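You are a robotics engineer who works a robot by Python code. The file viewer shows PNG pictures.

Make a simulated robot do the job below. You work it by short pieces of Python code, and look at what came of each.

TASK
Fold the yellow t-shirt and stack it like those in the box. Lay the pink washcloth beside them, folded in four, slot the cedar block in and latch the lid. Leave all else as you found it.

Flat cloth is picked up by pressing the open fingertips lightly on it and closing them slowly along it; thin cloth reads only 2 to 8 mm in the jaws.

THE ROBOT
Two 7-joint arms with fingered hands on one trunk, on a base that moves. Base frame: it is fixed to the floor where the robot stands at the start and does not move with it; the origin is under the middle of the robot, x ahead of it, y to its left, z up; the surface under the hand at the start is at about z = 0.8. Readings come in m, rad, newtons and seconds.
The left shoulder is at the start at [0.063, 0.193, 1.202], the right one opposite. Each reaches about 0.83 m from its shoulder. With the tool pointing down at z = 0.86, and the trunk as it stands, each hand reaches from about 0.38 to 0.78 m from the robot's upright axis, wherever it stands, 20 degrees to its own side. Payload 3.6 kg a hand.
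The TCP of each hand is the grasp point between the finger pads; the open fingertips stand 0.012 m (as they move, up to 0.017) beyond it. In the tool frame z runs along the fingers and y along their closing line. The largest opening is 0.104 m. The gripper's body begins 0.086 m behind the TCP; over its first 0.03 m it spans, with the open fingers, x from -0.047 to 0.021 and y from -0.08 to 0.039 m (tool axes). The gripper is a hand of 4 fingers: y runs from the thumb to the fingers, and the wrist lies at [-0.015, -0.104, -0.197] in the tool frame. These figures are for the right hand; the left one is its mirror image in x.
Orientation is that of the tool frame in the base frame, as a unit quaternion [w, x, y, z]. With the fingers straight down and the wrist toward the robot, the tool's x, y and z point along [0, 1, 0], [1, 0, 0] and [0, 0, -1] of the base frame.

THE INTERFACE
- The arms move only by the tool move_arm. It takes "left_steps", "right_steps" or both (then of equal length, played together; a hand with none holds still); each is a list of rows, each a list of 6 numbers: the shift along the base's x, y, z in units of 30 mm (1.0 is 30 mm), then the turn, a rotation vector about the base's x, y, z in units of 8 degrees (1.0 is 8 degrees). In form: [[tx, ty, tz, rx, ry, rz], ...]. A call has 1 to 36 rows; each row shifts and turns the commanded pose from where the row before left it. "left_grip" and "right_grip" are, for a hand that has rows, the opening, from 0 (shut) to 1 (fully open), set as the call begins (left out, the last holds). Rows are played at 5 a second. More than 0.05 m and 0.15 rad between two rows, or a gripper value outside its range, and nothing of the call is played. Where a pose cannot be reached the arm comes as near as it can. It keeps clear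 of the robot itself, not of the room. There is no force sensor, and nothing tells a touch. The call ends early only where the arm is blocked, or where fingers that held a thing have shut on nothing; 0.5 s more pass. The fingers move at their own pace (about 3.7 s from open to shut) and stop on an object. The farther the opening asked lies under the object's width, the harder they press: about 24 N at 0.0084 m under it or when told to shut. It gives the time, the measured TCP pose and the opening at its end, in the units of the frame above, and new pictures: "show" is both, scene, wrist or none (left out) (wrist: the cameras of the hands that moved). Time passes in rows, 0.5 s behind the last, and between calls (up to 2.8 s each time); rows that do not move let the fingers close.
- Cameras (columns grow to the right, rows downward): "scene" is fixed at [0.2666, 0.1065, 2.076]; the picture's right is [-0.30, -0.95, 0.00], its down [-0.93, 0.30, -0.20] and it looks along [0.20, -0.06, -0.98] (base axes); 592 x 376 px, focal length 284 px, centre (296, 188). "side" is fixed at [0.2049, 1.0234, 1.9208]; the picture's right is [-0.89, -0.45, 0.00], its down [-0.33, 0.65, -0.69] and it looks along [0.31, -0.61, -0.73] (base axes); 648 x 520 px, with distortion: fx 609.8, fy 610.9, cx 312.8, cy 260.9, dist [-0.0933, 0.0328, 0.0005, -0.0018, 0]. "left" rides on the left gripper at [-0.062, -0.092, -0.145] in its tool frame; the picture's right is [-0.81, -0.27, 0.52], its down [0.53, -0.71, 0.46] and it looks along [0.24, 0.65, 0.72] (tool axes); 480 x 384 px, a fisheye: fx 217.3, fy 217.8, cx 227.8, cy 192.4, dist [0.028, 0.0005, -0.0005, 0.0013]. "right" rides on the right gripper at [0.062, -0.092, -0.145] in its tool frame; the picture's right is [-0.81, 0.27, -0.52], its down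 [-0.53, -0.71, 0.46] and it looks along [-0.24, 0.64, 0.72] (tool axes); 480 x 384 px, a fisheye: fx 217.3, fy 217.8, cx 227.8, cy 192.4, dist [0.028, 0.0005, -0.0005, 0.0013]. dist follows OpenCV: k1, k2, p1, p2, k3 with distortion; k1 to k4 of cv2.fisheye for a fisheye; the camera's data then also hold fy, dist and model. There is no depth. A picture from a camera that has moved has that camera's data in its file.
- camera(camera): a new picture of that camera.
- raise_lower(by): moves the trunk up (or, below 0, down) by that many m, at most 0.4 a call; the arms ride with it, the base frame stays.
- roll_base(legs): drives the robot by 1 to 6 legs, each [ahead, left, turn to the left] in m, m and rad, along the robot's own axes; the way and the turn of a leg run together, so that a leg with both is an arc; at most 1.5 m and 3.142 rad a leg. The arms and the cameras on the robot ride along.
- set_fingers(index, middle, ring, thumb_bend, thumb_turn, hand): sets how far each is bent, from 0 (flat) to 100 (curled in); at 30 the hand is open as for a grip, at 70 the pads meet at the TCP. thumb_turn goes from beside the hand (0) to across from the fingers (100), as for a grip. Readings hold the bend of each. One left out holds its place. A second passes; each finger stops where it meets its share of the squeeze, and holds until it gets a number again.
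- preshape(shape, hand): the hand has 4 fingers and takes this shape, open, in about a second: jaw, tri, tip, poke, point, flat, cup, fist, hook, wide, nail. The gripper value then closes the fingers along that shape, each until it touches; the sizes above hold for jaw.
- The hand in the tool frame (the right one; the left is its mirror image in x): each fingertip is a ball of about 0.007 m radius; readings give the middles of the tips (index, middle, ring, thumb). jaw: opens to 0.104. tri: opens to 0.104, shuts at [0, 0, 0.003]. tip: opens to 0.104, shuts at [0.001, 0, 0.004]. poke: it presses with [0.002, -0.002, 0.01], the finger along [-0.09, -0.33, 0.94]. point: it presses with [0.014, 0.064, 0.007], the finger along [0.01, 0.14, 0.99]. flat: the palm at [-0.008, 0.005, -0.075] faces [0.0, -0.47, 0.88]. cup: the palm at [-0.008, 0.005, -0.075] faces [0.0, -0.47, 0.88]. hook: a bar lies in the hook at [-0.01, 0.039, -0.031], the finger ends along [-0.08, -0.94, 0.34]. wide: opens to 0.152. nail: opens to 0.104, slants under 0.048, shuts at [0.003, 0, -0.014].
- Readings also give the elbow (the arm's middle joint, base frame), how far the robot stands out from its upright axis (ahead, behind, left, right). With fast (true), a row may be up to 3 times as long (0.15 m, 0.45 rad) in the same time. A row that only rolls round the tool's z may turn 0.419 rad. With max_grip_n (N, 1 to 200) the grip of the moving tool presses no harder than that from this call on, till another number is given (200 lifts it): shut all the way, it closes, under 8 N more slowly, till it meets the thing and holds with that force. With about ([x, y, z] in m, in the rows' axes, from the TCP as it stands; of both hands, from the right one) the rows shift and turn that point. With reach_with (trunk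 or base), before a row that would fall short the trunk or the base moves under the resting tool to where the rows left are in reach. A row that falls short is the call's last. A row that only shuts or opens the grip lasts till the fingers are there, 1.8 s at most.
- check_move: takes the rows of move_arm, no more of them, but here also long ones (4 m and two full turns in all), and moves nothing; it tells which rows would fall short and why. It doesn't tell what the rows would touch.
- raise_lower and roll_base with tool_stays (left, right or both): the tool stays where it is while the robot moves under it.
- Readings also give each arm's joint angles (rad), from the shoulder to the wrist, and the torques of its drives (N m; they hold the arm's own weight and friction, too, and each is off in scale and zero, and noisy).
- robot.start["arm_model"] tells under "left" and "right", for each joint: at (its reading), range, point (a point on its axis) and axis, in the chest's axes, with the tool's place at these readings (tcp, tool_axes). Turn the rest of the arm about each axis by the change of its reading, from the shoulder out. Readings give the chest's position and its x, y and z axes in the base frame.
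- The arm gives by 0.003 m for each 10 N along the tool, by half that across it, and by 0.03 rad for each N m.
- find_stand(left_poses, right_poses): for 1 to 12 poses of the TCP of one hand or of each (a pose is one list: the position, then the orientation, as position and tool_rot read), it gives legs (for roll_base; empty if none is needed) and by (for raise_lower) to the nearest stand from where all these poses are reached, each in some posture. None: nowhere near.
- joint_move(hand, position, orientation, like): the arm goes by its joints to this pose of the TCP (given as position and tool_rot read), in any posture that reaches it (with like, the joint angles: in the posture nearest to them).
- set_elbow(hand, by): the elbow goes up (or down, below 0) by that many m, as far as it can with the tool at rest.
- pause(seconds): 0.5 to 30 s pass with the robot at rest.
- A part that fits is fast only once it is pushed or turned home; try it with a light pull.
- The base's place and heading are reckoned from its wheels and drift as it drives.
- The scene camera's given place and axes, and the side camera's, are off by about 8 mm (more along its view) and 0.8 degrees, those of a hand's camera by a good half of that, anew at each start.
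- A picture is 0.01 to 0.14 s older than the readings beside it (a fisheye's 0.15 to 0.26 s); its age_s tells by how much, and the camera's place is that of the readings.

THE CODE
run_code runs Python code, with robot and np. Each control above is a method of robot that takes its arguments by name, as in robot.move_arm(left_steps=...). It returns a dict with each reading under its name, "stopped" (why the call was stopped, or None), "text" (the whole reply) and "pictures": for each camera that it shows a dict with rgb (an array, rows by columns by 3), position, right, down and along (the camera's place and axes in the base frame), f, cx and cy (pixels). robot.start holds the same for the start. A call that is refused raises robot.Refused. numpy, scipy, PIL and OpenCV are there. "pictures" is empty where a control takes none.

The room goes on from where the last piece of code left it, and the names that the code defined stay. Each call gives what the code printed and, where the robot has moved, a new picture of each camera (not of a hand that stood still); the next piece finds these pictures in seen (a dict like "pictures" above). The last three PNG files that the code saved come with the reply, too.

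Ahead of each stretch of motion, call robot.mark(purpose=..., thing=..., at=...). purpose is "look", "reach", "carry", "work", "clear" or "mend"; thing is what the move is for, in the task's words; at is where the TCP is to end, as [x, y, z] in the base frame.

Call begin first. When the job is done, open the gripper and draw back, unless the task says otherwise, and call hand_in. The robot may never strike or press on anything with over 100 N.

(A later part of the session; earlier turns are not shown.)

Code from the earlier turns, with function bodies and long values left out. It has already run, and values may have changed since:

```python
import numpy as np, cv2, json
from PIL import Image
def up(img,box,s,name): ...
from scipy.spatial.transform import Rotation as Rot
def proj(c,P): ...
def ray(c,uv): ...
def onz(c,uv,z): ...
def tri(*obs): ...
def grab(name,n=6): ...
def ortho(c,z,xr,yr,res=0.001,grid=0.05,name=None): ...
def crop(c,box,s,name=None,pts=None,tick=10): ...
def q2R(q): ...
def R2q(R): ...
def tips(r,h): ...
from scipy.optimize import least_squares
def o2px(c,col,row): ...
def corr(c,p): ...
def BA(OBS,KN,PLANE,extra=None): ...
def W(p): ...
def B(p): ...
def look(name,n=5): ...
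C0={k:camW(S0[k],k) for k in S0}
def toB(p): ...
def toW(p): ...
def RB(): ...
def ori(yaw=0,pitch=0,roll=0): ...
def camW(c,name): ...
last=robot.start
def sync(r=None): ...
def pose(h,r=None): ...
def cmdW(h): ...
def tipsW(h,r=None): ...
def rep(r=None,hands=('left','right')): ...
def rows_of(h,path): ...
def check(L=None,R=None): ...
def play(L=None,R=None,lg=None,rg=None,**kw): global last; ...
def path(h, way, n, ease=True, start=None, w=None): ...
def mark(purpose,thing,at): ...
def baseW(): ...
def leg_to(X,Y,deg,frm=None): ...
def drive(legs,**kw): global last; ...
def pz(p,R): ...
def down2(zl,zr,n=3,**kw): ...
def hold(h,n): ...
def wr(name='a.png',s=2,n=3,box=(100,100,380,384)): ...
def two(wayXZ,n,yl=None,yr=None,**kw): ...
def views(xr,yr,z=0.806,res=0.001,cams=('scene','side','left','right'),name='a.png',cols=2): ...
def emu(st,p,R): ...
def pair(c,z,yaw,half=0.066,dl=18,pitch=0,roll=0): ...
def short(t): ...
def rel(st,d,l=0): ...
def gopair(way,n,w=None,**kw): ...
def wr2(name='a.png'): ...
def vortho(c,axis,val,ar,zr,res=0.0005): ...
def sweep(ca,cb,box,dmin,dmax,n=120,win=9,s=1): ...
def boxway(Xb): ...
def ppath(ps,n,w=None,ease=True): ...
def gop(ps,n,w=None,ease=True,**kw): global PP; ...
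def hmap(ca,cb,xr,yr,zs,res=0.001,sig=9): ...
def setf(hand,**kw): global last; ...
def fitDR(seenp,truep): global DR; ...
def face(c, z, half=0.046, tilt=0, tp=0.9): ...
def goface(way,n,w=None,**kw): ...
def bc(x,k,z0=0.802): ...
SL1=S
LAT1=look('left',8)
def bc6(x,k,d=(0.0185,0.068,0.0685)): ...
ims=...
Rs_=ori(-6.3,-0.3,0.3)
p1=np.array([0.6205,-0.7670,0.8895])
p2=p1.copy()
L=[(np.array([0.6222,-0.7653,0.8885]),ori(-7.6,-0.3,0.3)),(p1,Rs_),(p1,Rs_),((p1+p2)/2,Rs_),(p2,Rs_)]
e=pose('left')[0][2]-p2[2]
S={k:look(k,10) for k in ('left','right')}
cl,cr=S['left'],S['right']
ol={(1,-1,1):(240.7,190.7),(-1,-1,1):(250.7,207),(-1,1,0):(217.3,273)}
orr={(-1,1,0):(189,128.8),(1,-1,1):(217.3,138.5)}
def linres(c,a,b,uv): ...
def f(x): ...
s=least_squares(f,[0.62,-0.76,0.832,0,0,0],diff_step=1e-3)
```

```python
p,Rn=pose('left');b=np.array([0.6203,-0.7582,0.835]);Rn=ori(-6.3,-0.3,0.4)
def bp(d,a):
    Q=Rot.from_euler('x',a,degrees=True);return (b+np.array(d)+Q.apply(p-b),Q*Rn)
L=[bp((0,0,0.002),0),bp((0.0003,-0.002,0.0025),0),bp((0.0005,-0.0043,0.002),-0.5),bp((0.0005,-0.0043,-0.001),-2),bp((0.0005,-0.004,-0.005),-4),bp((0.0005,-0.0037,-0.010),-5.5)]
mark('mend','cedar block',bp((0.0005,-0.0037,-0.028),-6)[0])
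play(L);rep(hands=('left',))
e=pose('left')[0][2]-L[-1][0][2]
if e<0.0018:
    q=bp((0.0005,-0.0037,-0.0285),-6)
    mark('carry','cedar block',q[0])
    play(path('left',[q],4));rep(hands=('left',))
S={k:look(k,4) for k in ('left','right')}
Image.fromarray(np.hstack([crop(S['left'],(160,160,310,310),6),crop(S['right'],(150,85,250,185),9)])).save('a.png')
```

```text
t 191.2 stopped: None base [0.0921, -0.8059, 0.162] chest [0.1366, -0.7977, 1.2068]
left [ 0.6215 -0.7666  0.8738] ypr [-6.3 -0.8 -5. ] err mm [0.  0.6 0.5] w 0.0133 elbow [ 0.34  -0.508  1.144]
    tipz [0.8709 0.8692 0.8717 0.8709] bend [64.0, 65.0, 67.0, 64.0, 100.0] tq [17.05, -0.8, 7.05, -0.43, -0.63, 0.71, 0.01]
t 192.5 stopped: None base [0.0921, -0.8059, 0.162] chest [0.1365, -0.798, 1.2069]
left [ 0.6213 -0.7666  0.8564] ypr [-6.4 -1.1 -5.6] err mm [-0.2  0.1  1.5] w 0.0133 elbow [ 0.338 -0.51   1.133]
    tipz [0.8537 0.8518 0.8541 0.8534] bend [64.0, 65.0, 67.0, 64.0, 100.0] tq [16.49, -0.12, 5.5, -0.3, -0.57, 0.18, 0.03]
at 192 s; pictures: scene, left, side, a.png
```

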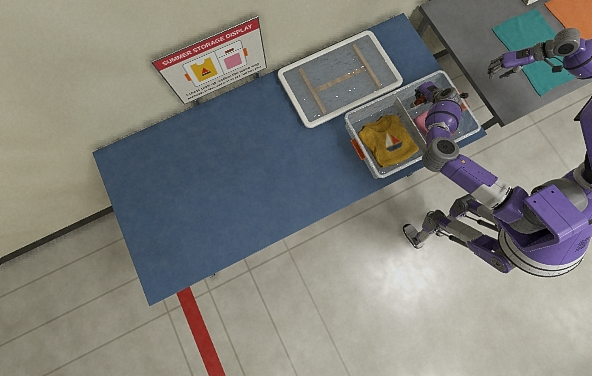

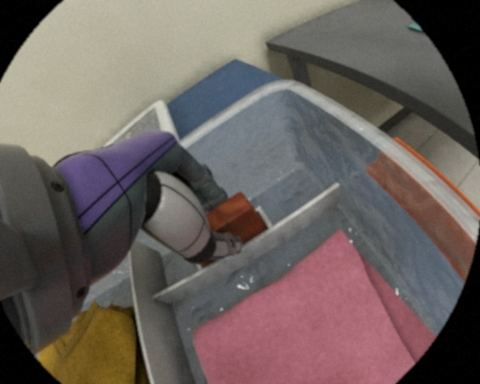

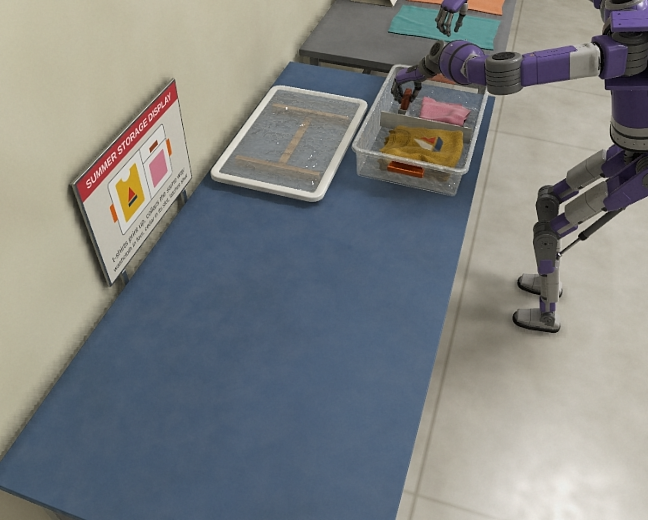

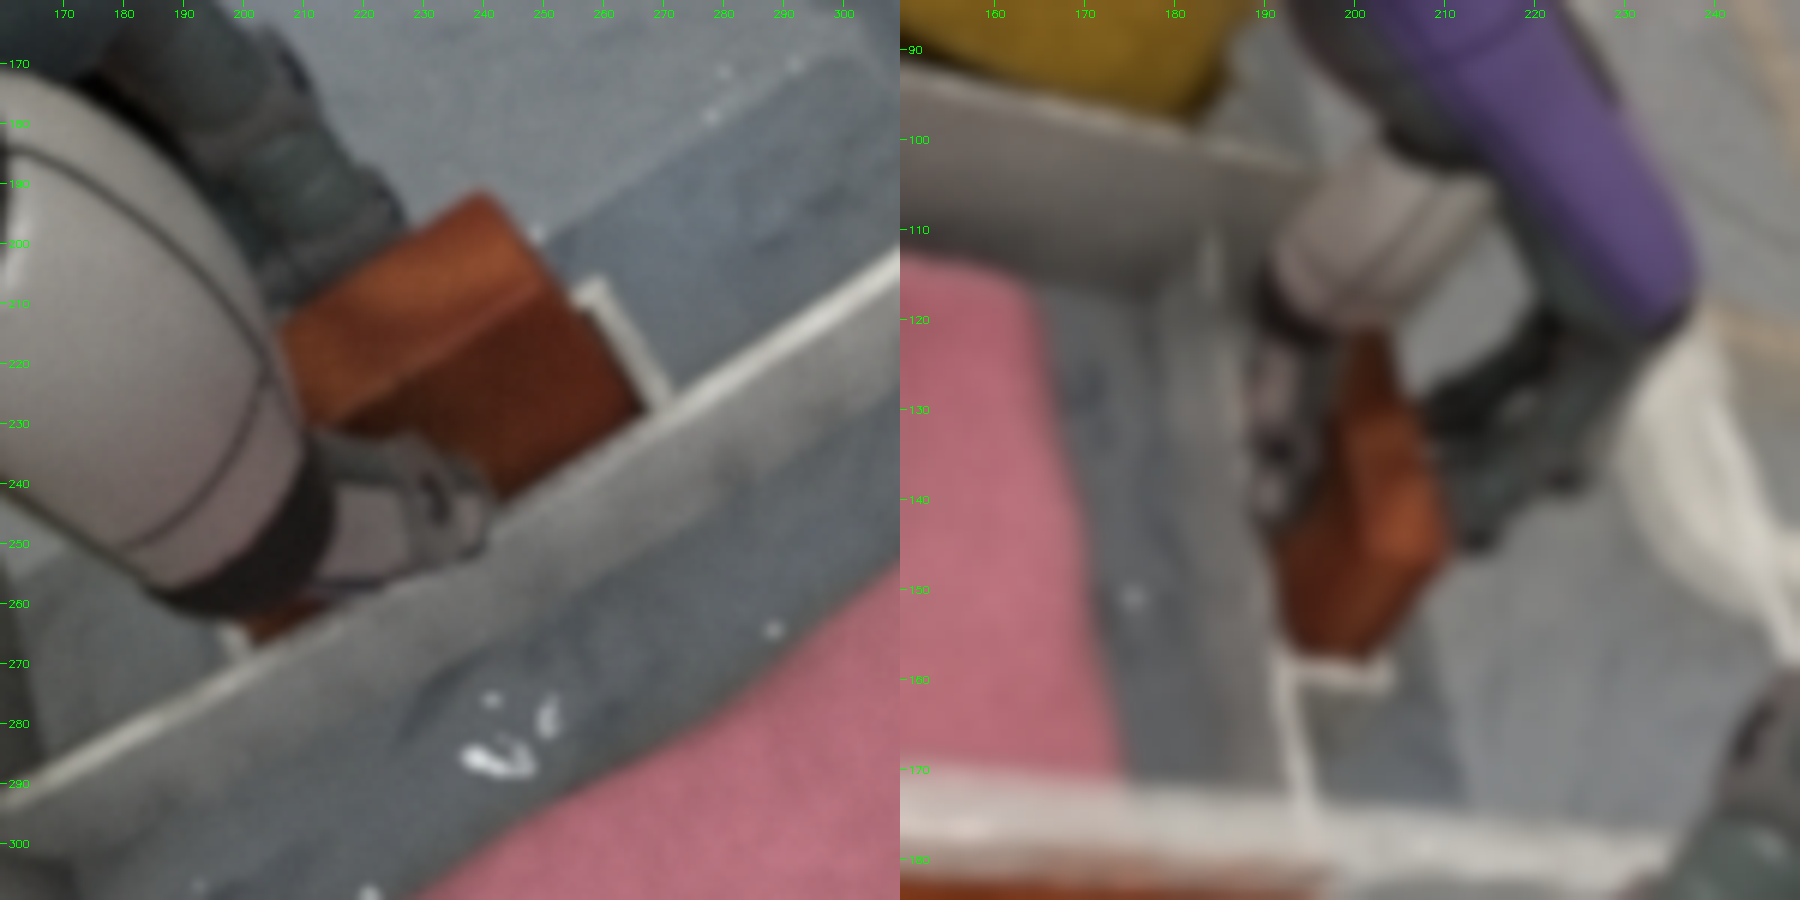

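```python
crop(SL1['left'],(200,0,400,130),8,'a.png')
crop(LAT1,(300,0,480,130),9,'b.png')
sd=look('side',16)
crop(sd,(200,75,380,210),9,'c.png')
```

```text
at 192 s; pictures: a.png, b.png, c.png
```

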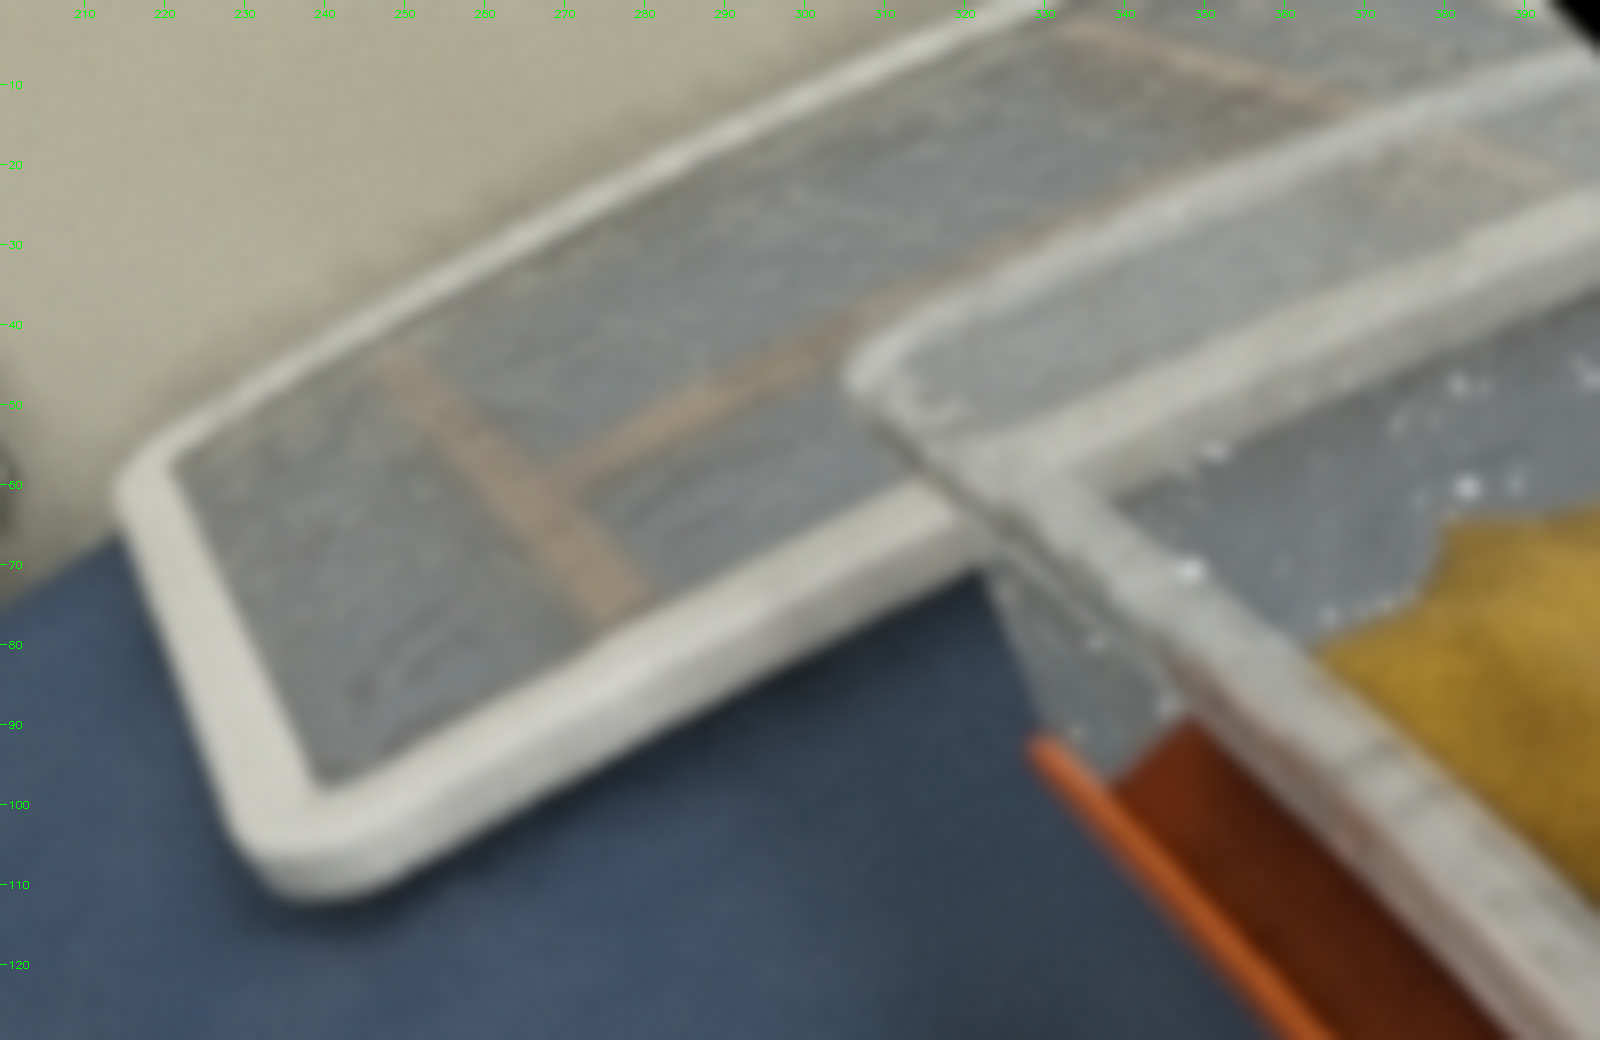

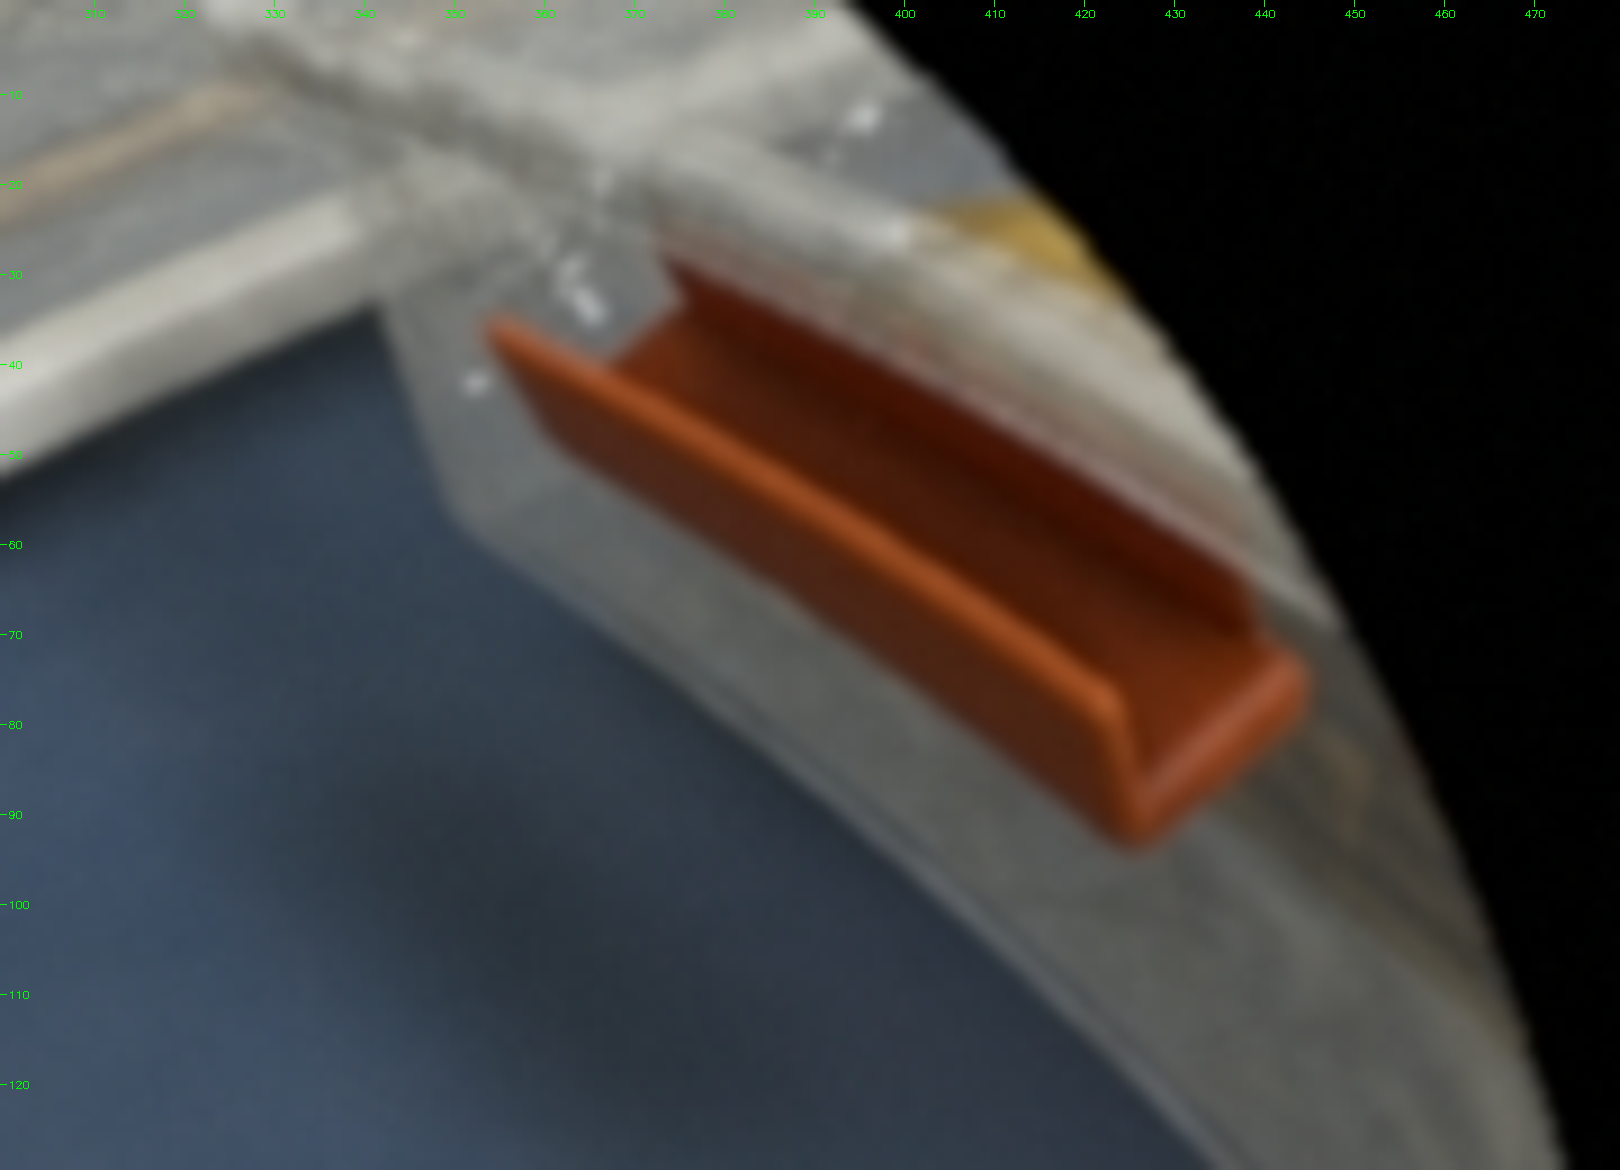

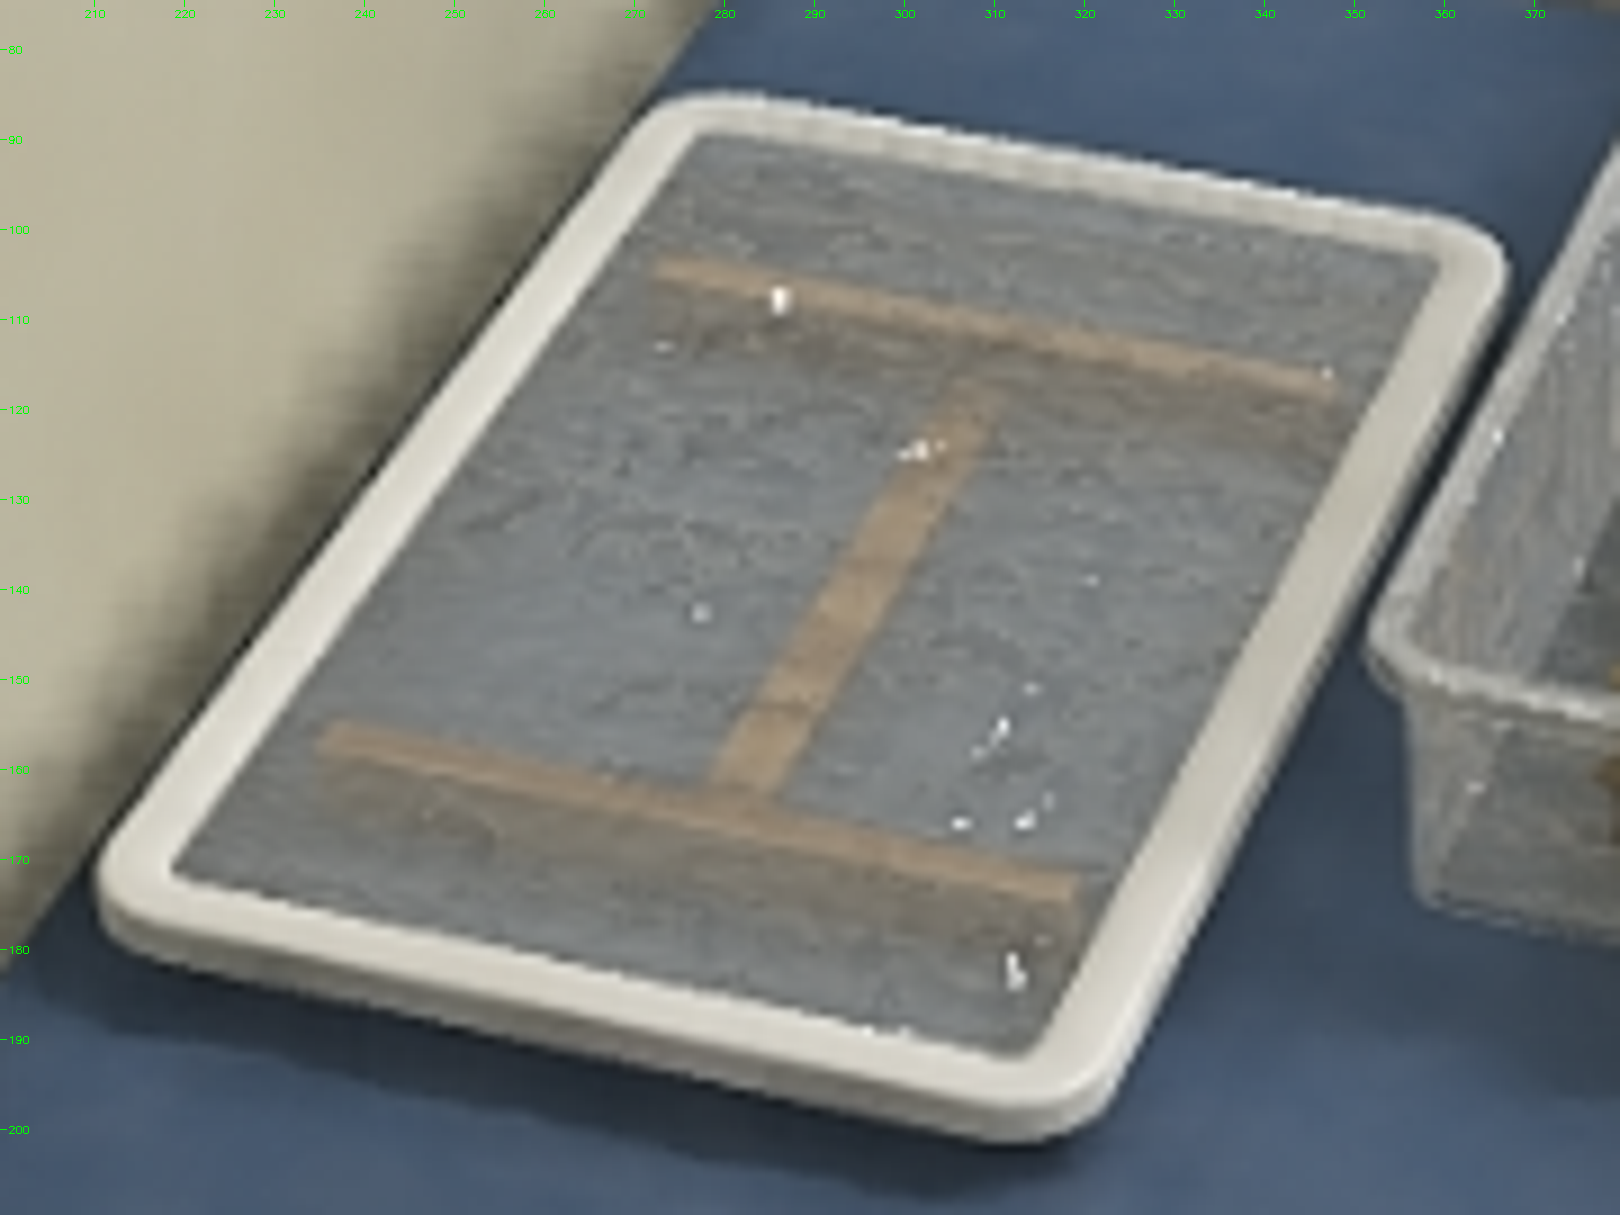

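```python
crop(SL1['left'],(315,70,425,170),10,'a.png')
crop(LAT1,(205,10,305,90),12,'b.png')
crop(SL1['right'],(60,150,230,215),10,'c.png')
print(robot.start['text'][:1500] if 'text' in robot.start else list(robot.start))
print({k:v for k,v in last.items() if k not in('text','pictures')})
```

```text
clock: 0.0
left_position: [0.4509, 0.3495, 1.0133]
left_tool_rot: [0.001, 0.707, 0.707, -0.001]
left_gripper_width: 0.1037
left_shape: jaw
left_bend: [30.0, 30.0, 30.0, 30.0, 97.0]
left_fingertips: [[-0.0058, 0.0575, 0.0031], [0.0107, 0.0587, 0.0037], [0.0271, 0.0602, -0.0003], [0.0003, -0.0593, 0.0016]]
left_joint angles: [0.684, 0.918, 0.202, 2.171, 0.929, -1.691, 0.36]
left_joint torques: [7.73, 9.08, 4.47, 1.93, -0.44, 0.73, -0.01]
left_elbow: [0.135, 0.444, 1.029]
right_position: [0.4791, -0.4076, 0.9708]
right_tool_rot: [0.0, 0.707, 0.707, 0.0]
right_gripper_width: 0.1037
right_shape: jaw
right_bend: [30.0, 30.0, 30.0, 30.0, 97.0]
right_fingertips: [[0.0061, 0.0578, 0.0031], [-0.011, 0.0592, 0.0044], [-0.0275, 0.059, -0.0001], [0.0, -0.0594, 0.0023]]
right_joint angles: [0.588, 1.004, 0.183, 1.936, 0.969, -1.428, 0.213]
right_joint torques: [8.32, 11.16, 6.24, 2.68, -0.09, 0.71, -0.02]
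right_elbow: [0.115, -0.459, 1.045]
trunk travel left (down, up): [-0.433, 0.103]
robot x, y, heading: [-0.0006, 0.0002, 0.002]
stands out: [0.56, 0.26, 0.52, 0.53]
chest position: [0.0446, 0.0, 1.2103]
chest axes: [[0.905, 0.0, -0.4255], [0.0, 1.0, 0.0], [0.4255, 0.0, 0.905]]
{'stopped': None, 'clock': 192.5, 'left_position': [0.7144, -0.6699, 0.8564], 'left_tool_rot': [0.042, 0.69, 0.722, -0.027], 'left_gripper_width': 0.0133, 'left_shape': 'jaw', 'left_bend': [64.0, 65.0, 67.0, 64.0, 100.0], 'left_fingertips': [[-0.005, 0.0148, 0.0035], [0.011, 0.0134, 0.0038], [0.0271, 0.0123, -0.0001], [-0.0009, -0.0161, 0.0028]], 'left_joint angles': [1.812, 0.412, -1.738, 1.349, 0.85, -0.845, 1.185], 'left_joint torques': [16.49, -0.12, 5.5, -0.3, -0.57, 0.18, 0.03], 'left_elbow': [0.394, -0.461, 1.133], 'right_position': [0.6594, -0.9048, 1.0006], 'right_tool_rot': [0.001, 0.224, 0.975, 0.001], 'right_gripper_width': 0.0273, 'right_shape': 'jaw', 'right_bend': [60.0, 61.0, 60.0, 59.0, 100.0], 'right_fingertips': [[0.0059, 0.0195, 0.003], [-0.0119, 0.0188, 0.0038], [-0.0269, 0.0199, 0.0003], [0.0001, -0.0211, 0.0039]], 'right_joint angles': [1.574, 0.934, -0.955, 1.691, 1.534, -1.225, -0.319], 'right_joint torques': [13.57, 3.23, 7.31, 1.39, 0.23, 0.66, -0.02], 'right_elbow': [0.413, -1.188, 1.126], "left joints allow a turn about the tool's z of": [0.349, -1.396], 'trunk travel left (down, up)': [-0.431, 0.106], 'robot x, y, heading': [0.0921, -0.8059, 0.162], 'stands out': [0.69, 0.26, 0.36, 0.51], 'chest position': [0.1365, -0.798, 1.2069], 'chest axes': [[0.8907, 0.1453, -0.4307], [-0.161, 0.987, 0.0001], [0.4251, 0.0693, 0.9025]]}
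at 192 s; pictures: a.png, b.png, c.png
```

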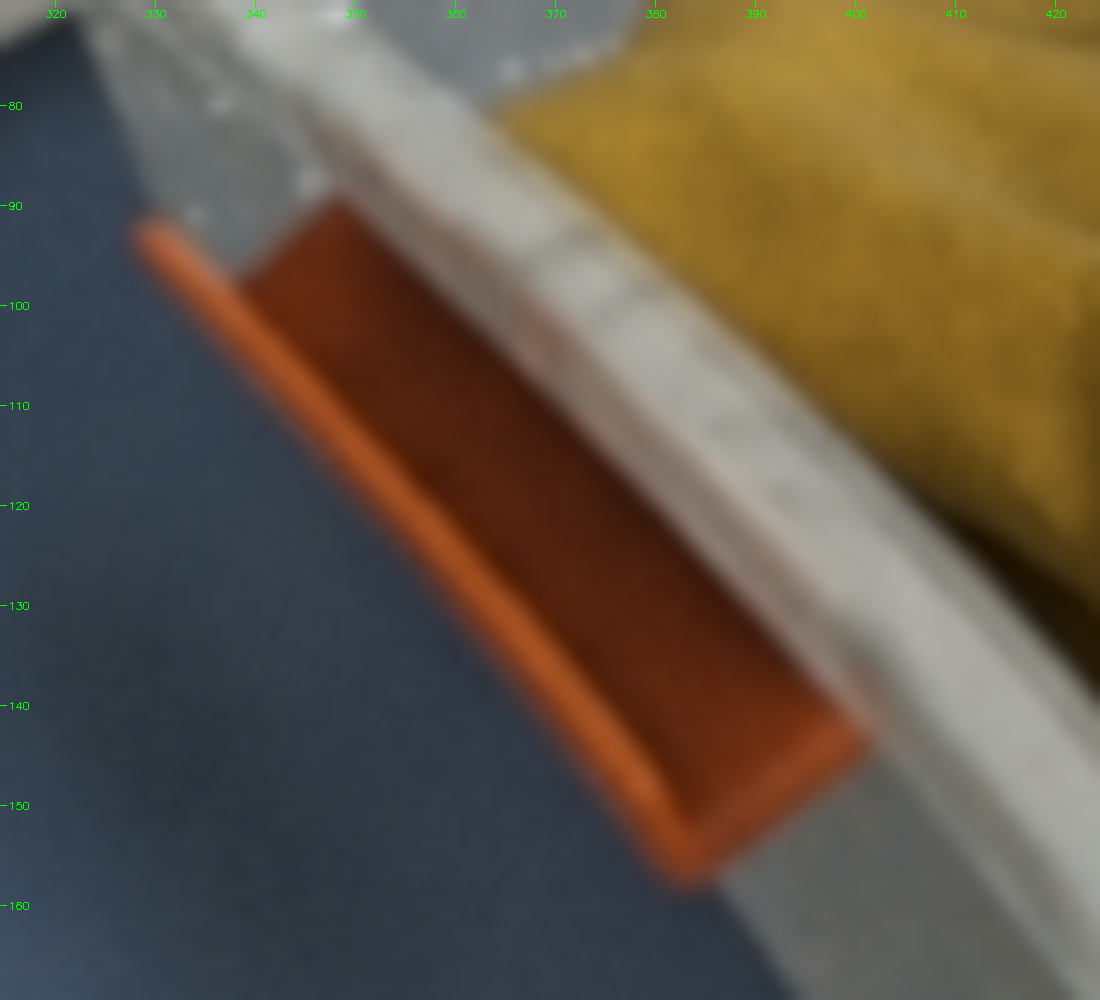

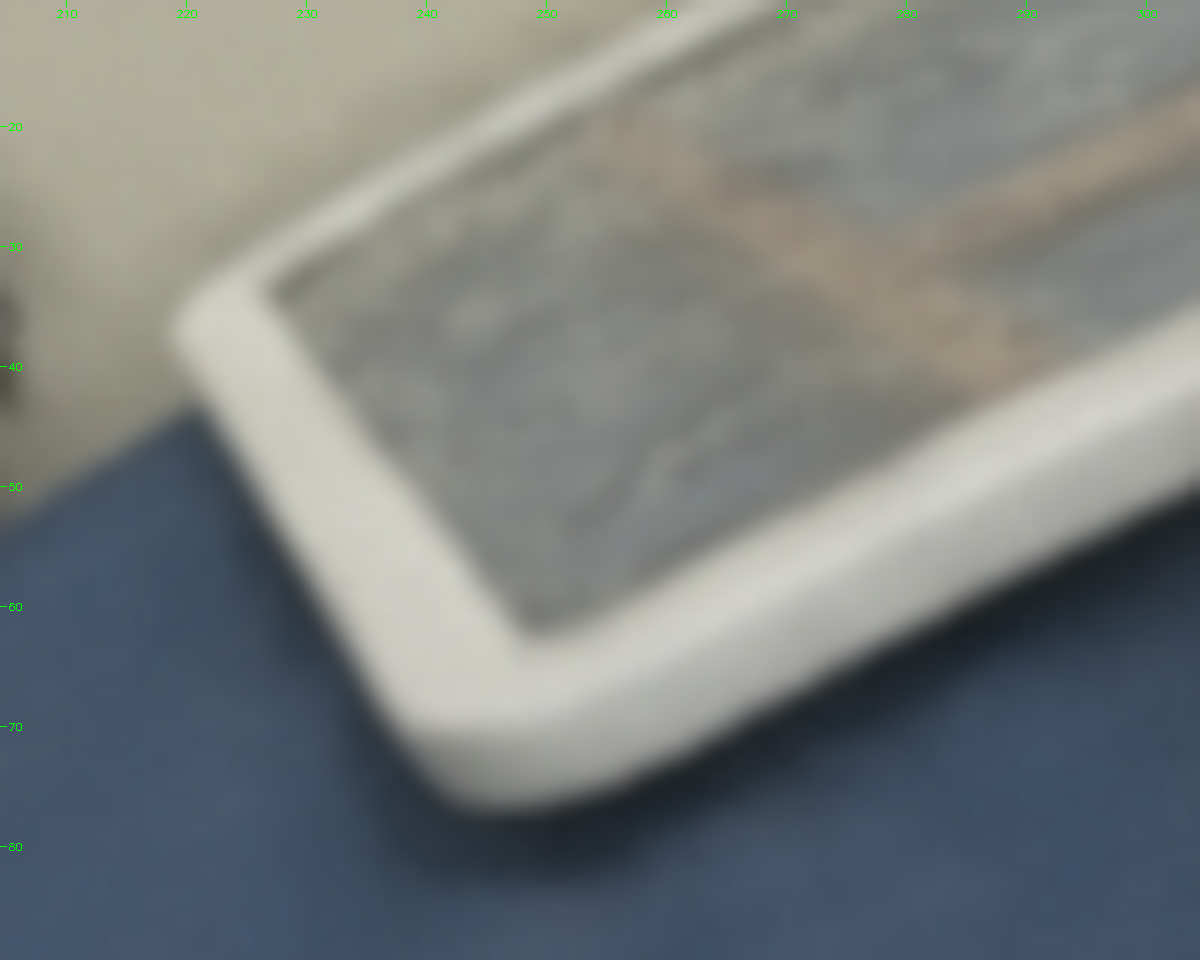

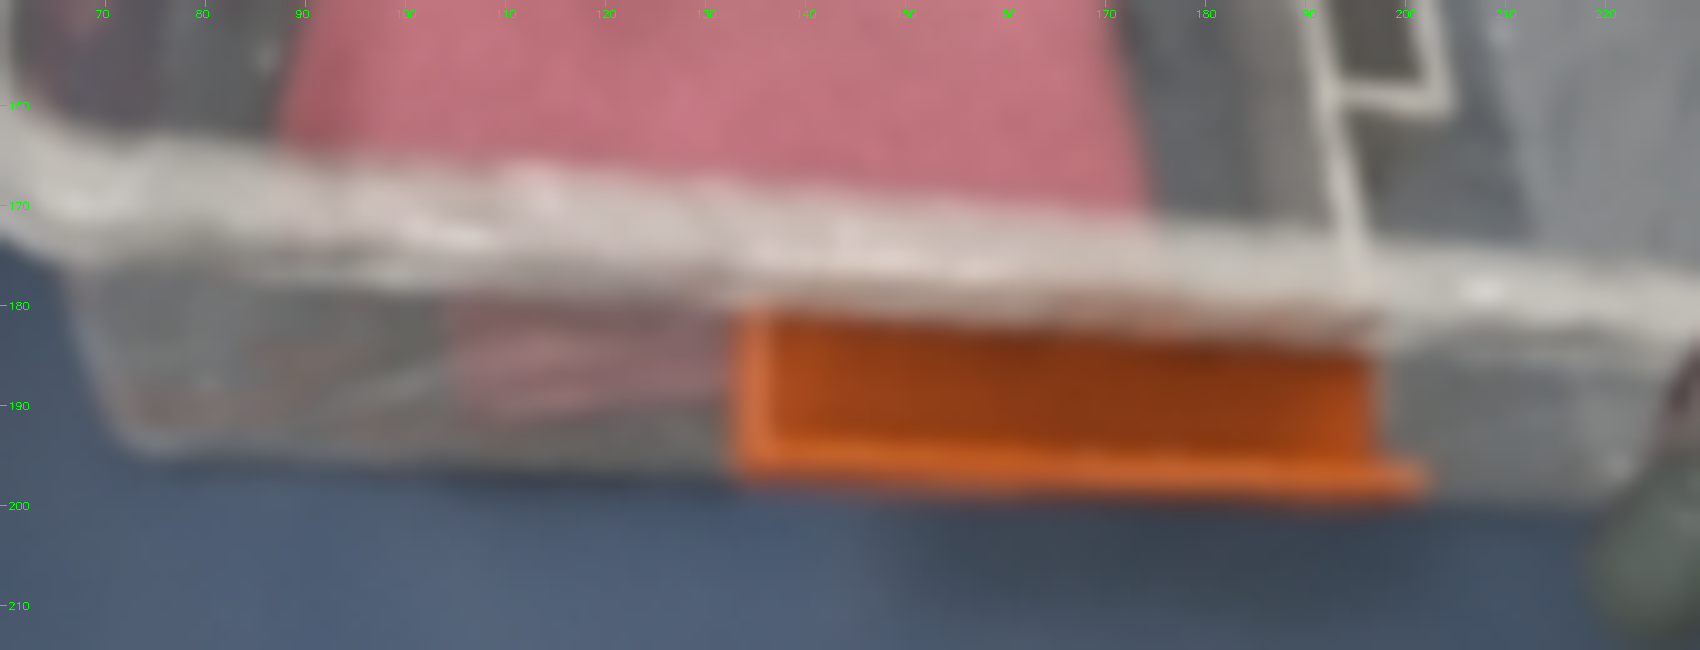

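```python
a,b_=SL1['left'],LAT1
print('hook top far',tri((a,(329.3,92.5)),(b_,(354.5,36))))
print('hook top near',tri((a,(379,148)),(b_,(422.5,77))))
print('outer bottom near',tri((a,(382.7,158)),(b_,(425.5,93.5))))
print('pivot top near',tri((a,(400,142.5)),(b_,(443,73))))
print('lid inner NL',tri((a,(240.3,98.5)),(b_,(248.5,63.3)),(sd,(313.7,191.9))))
print('lid inner FL',tri((a,(220.3,57.8)),(b_,(226.5,34)),(sd,(218.3,171.5))))
ims=[vortho(b_,'X',0.736,(-0.32,-0.19),(0.79,0.86),0.0002),vortho(a,'X',0.736,(-0.32,-0.19),(0.79,0.86),0.0002)]
ims2=[vortho(b_,'X',0.485,(-0.41,-0.28),(0.85,0.92),0.0002),vortho(a,'X',0.485,(-0.41,-0.28),(0.85,0.92),0.0002)]
Image.fromarray(np.vstack([np.hstack(ims),np.hstack(ims2)])).save('a.png')
def onX(c,uv,X):
    d=ray(c,uv);return (c['position']+d*(X-c['position'][0])/d[0]).round(4)
for uv in ((270,58),(272,66.3)): print(onX(b_,uv,0.736))
```

```text
hook top far (array([ 0.5953, -0.3558,  0.8795]), [0.0007, 0.0007])
hook top near (array([ 0.4943, -0.3541,  0.8811]), [0.0003, 0.0003])
outer bottom near (array([ 0.4934, -0.3588,  0.8631]), [0.0005, 0.0005])
pivot top near (array([ 0.49  , -0.3759,  0.8796]), [0.0001, 0.0001])
lid inner NL (array([ 0.7619, -0.2429,  0.8332]), [0.0019, 0.002, 0.0003])
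lid inner FL (array([ 1.0498, -0.2435,  0.8286]), [0.0015, 0.003, 0.0036])
[ 0.736  -0.2764  0.8327]
[ 0.736  -0.2728  0.8169]
at 192 s; pictures: a.png
```

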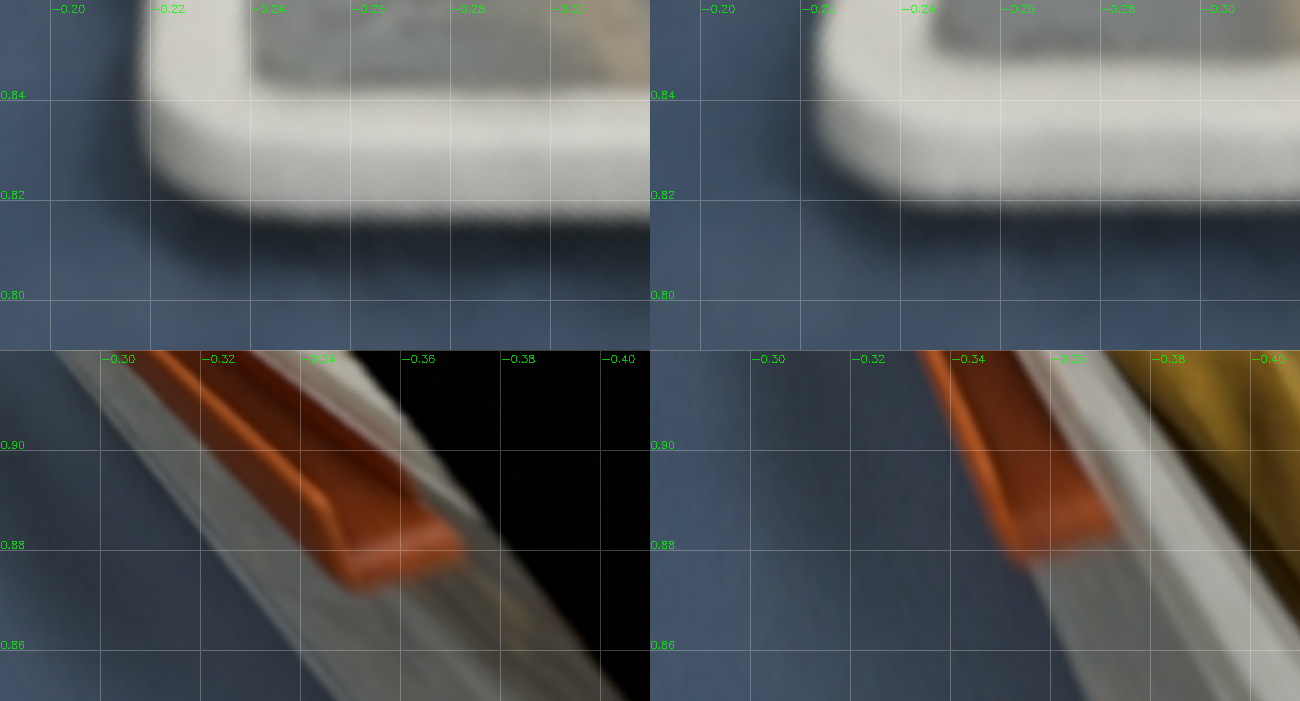

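```python
RL=ori(0,0,-12);RR=ori(0,0,12)
def two(c,z,half=0.279): return (np.array([c[0],c[1]+half,z]),RL),(np.array([c[0],c[1]-half,z]),RR)
def test(st,seq,via=True):
    out=[]
    for i,h in enumerate(('left','right')):
        P=[emu(st,*two(c,z)[i]) for c,z in seq]
        P=[(np.array([0.55,-0.803+(0.25 if i==0 else -0.25),0.98]),(RL,RR)[i])]+P
        t=check(L=P) if i==0 else check(R=P)
        out.append(short(t))
    return out
for st in ((0.17,-0.49,0),(0.19,-0.50,0),(0.20,-0.54,0),(0.21,-0.55,0)):
    print(st,test(st,[((0.905,-0.483),0.86),((0.905,-0.483),0.808),((0.905,-0.483),0.92)]))
    print('   place',test(st,[((0.7,-0.55),0.92),((0.531,-0.629),0.92),((0.531,-0.629),0.883)]))
```

```text
(0.17, -0.49, 0) ['left hand would fall short: row 3, 4 (row 3: the arm is stretched; short by 0.051 m and 0.0 rad; another posture of the arm reaches the last pose; with reach_with the robot looks for a place from which the rows are in reach)', 'right hand would fall short: row 3, 4 (row 3: the arm is stretched; short by 0.044 m and 0.0 rad; another posture of the arm reaches the last pose; with reach_with the robot looks for a place from which the rows are in reach)']
   place ['left hand would fall short: row 3, 4 (row 3: joint 4 at its end (1 is at the shoulder); short by 0.034 m and 0.0 rad; the last pose is in reach with the trunk moved by 0.05 m; with reach_with the robot looks for a place from which the rows are in reach)', 'every row is in reach']
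(0.19, -0.5, 0) ['every row is in reach', 'every row is in reach']
   place ['left hand would fall short: row 3, 4 (row 3: joint 4 at its end (1 is at the shoulder); short by 0.054 m and 0.0 rad; the last pose is in reach with the trunk moved by 0.05 m; with reach_with the robot looks for a place from which the rows are in reach)', 'every row is in reach']
(0.2, -0.54, 0) ['left hand would fall short: row 3 (row 3: the arm is stretched; short by 0.011 m and 0.0 rad; another posture of the arm reaches the last pose; with reach_with the robot looks for a place from which the rows are in reach)', 'every row is in reach']
   place ['left hand would fall short: row 3, 4 (row 3: joint 4 at its end (1 is at the shoulder); short by 0.054 m and 0.0 rad; the last pose is in reach with the trunk moved by 0.05 m; with reach_with the robot looks for a place from which the rows are in reach)', 'every row is in reach']
(0.21, -0.55, 0) ['every row is in reach', 'every row is in reach']
   place ['left hand would fall short: row 3, 4 (row 3: joint 4 at its end (1 is at the shoulder); short by 0.06 m and 0.0 rad; the last pose is in reach with the trunk moved by 0.05 m; with reach_with the robot looks for a place from which the rows are in reach)', 'every row is in reach']
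at 192 s; pictures: scene, side
```

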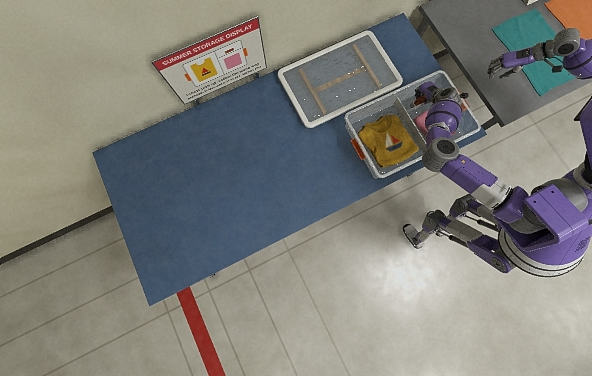

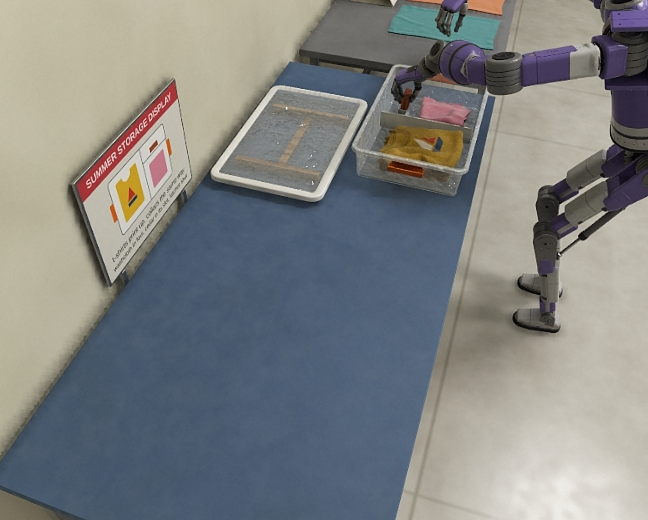

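```python
ims=[vortho(sd,'Y',Y,(-0.25,0.45),(0.0,1.3),0.0015) for Y in (-0.68,-0.803)]
sc=look('scene',6)
ims.append(cv2.resize(ortho(sc,0.9,(-0.35,0.45),(-1.1,-0.4),0.001,0.05),None,fx=ims[0].shape[0]/800,fy=ims[0].shape[0]/800)[:ims[0].shape[0]])
Image.fromarray(np.hstack(ims)).save('a.png')
Image.fromarray(np.hstack([SL1['right']['rgb'],SL1['left']['rgb']])).resize((1920,768),Image.BICUBIC).save('b.png')
print(C0.keys())
```

```text
dict_keys(['scene', 'side', 'left', 'right'])
at 192 s; pictures: a.png, b.png
```

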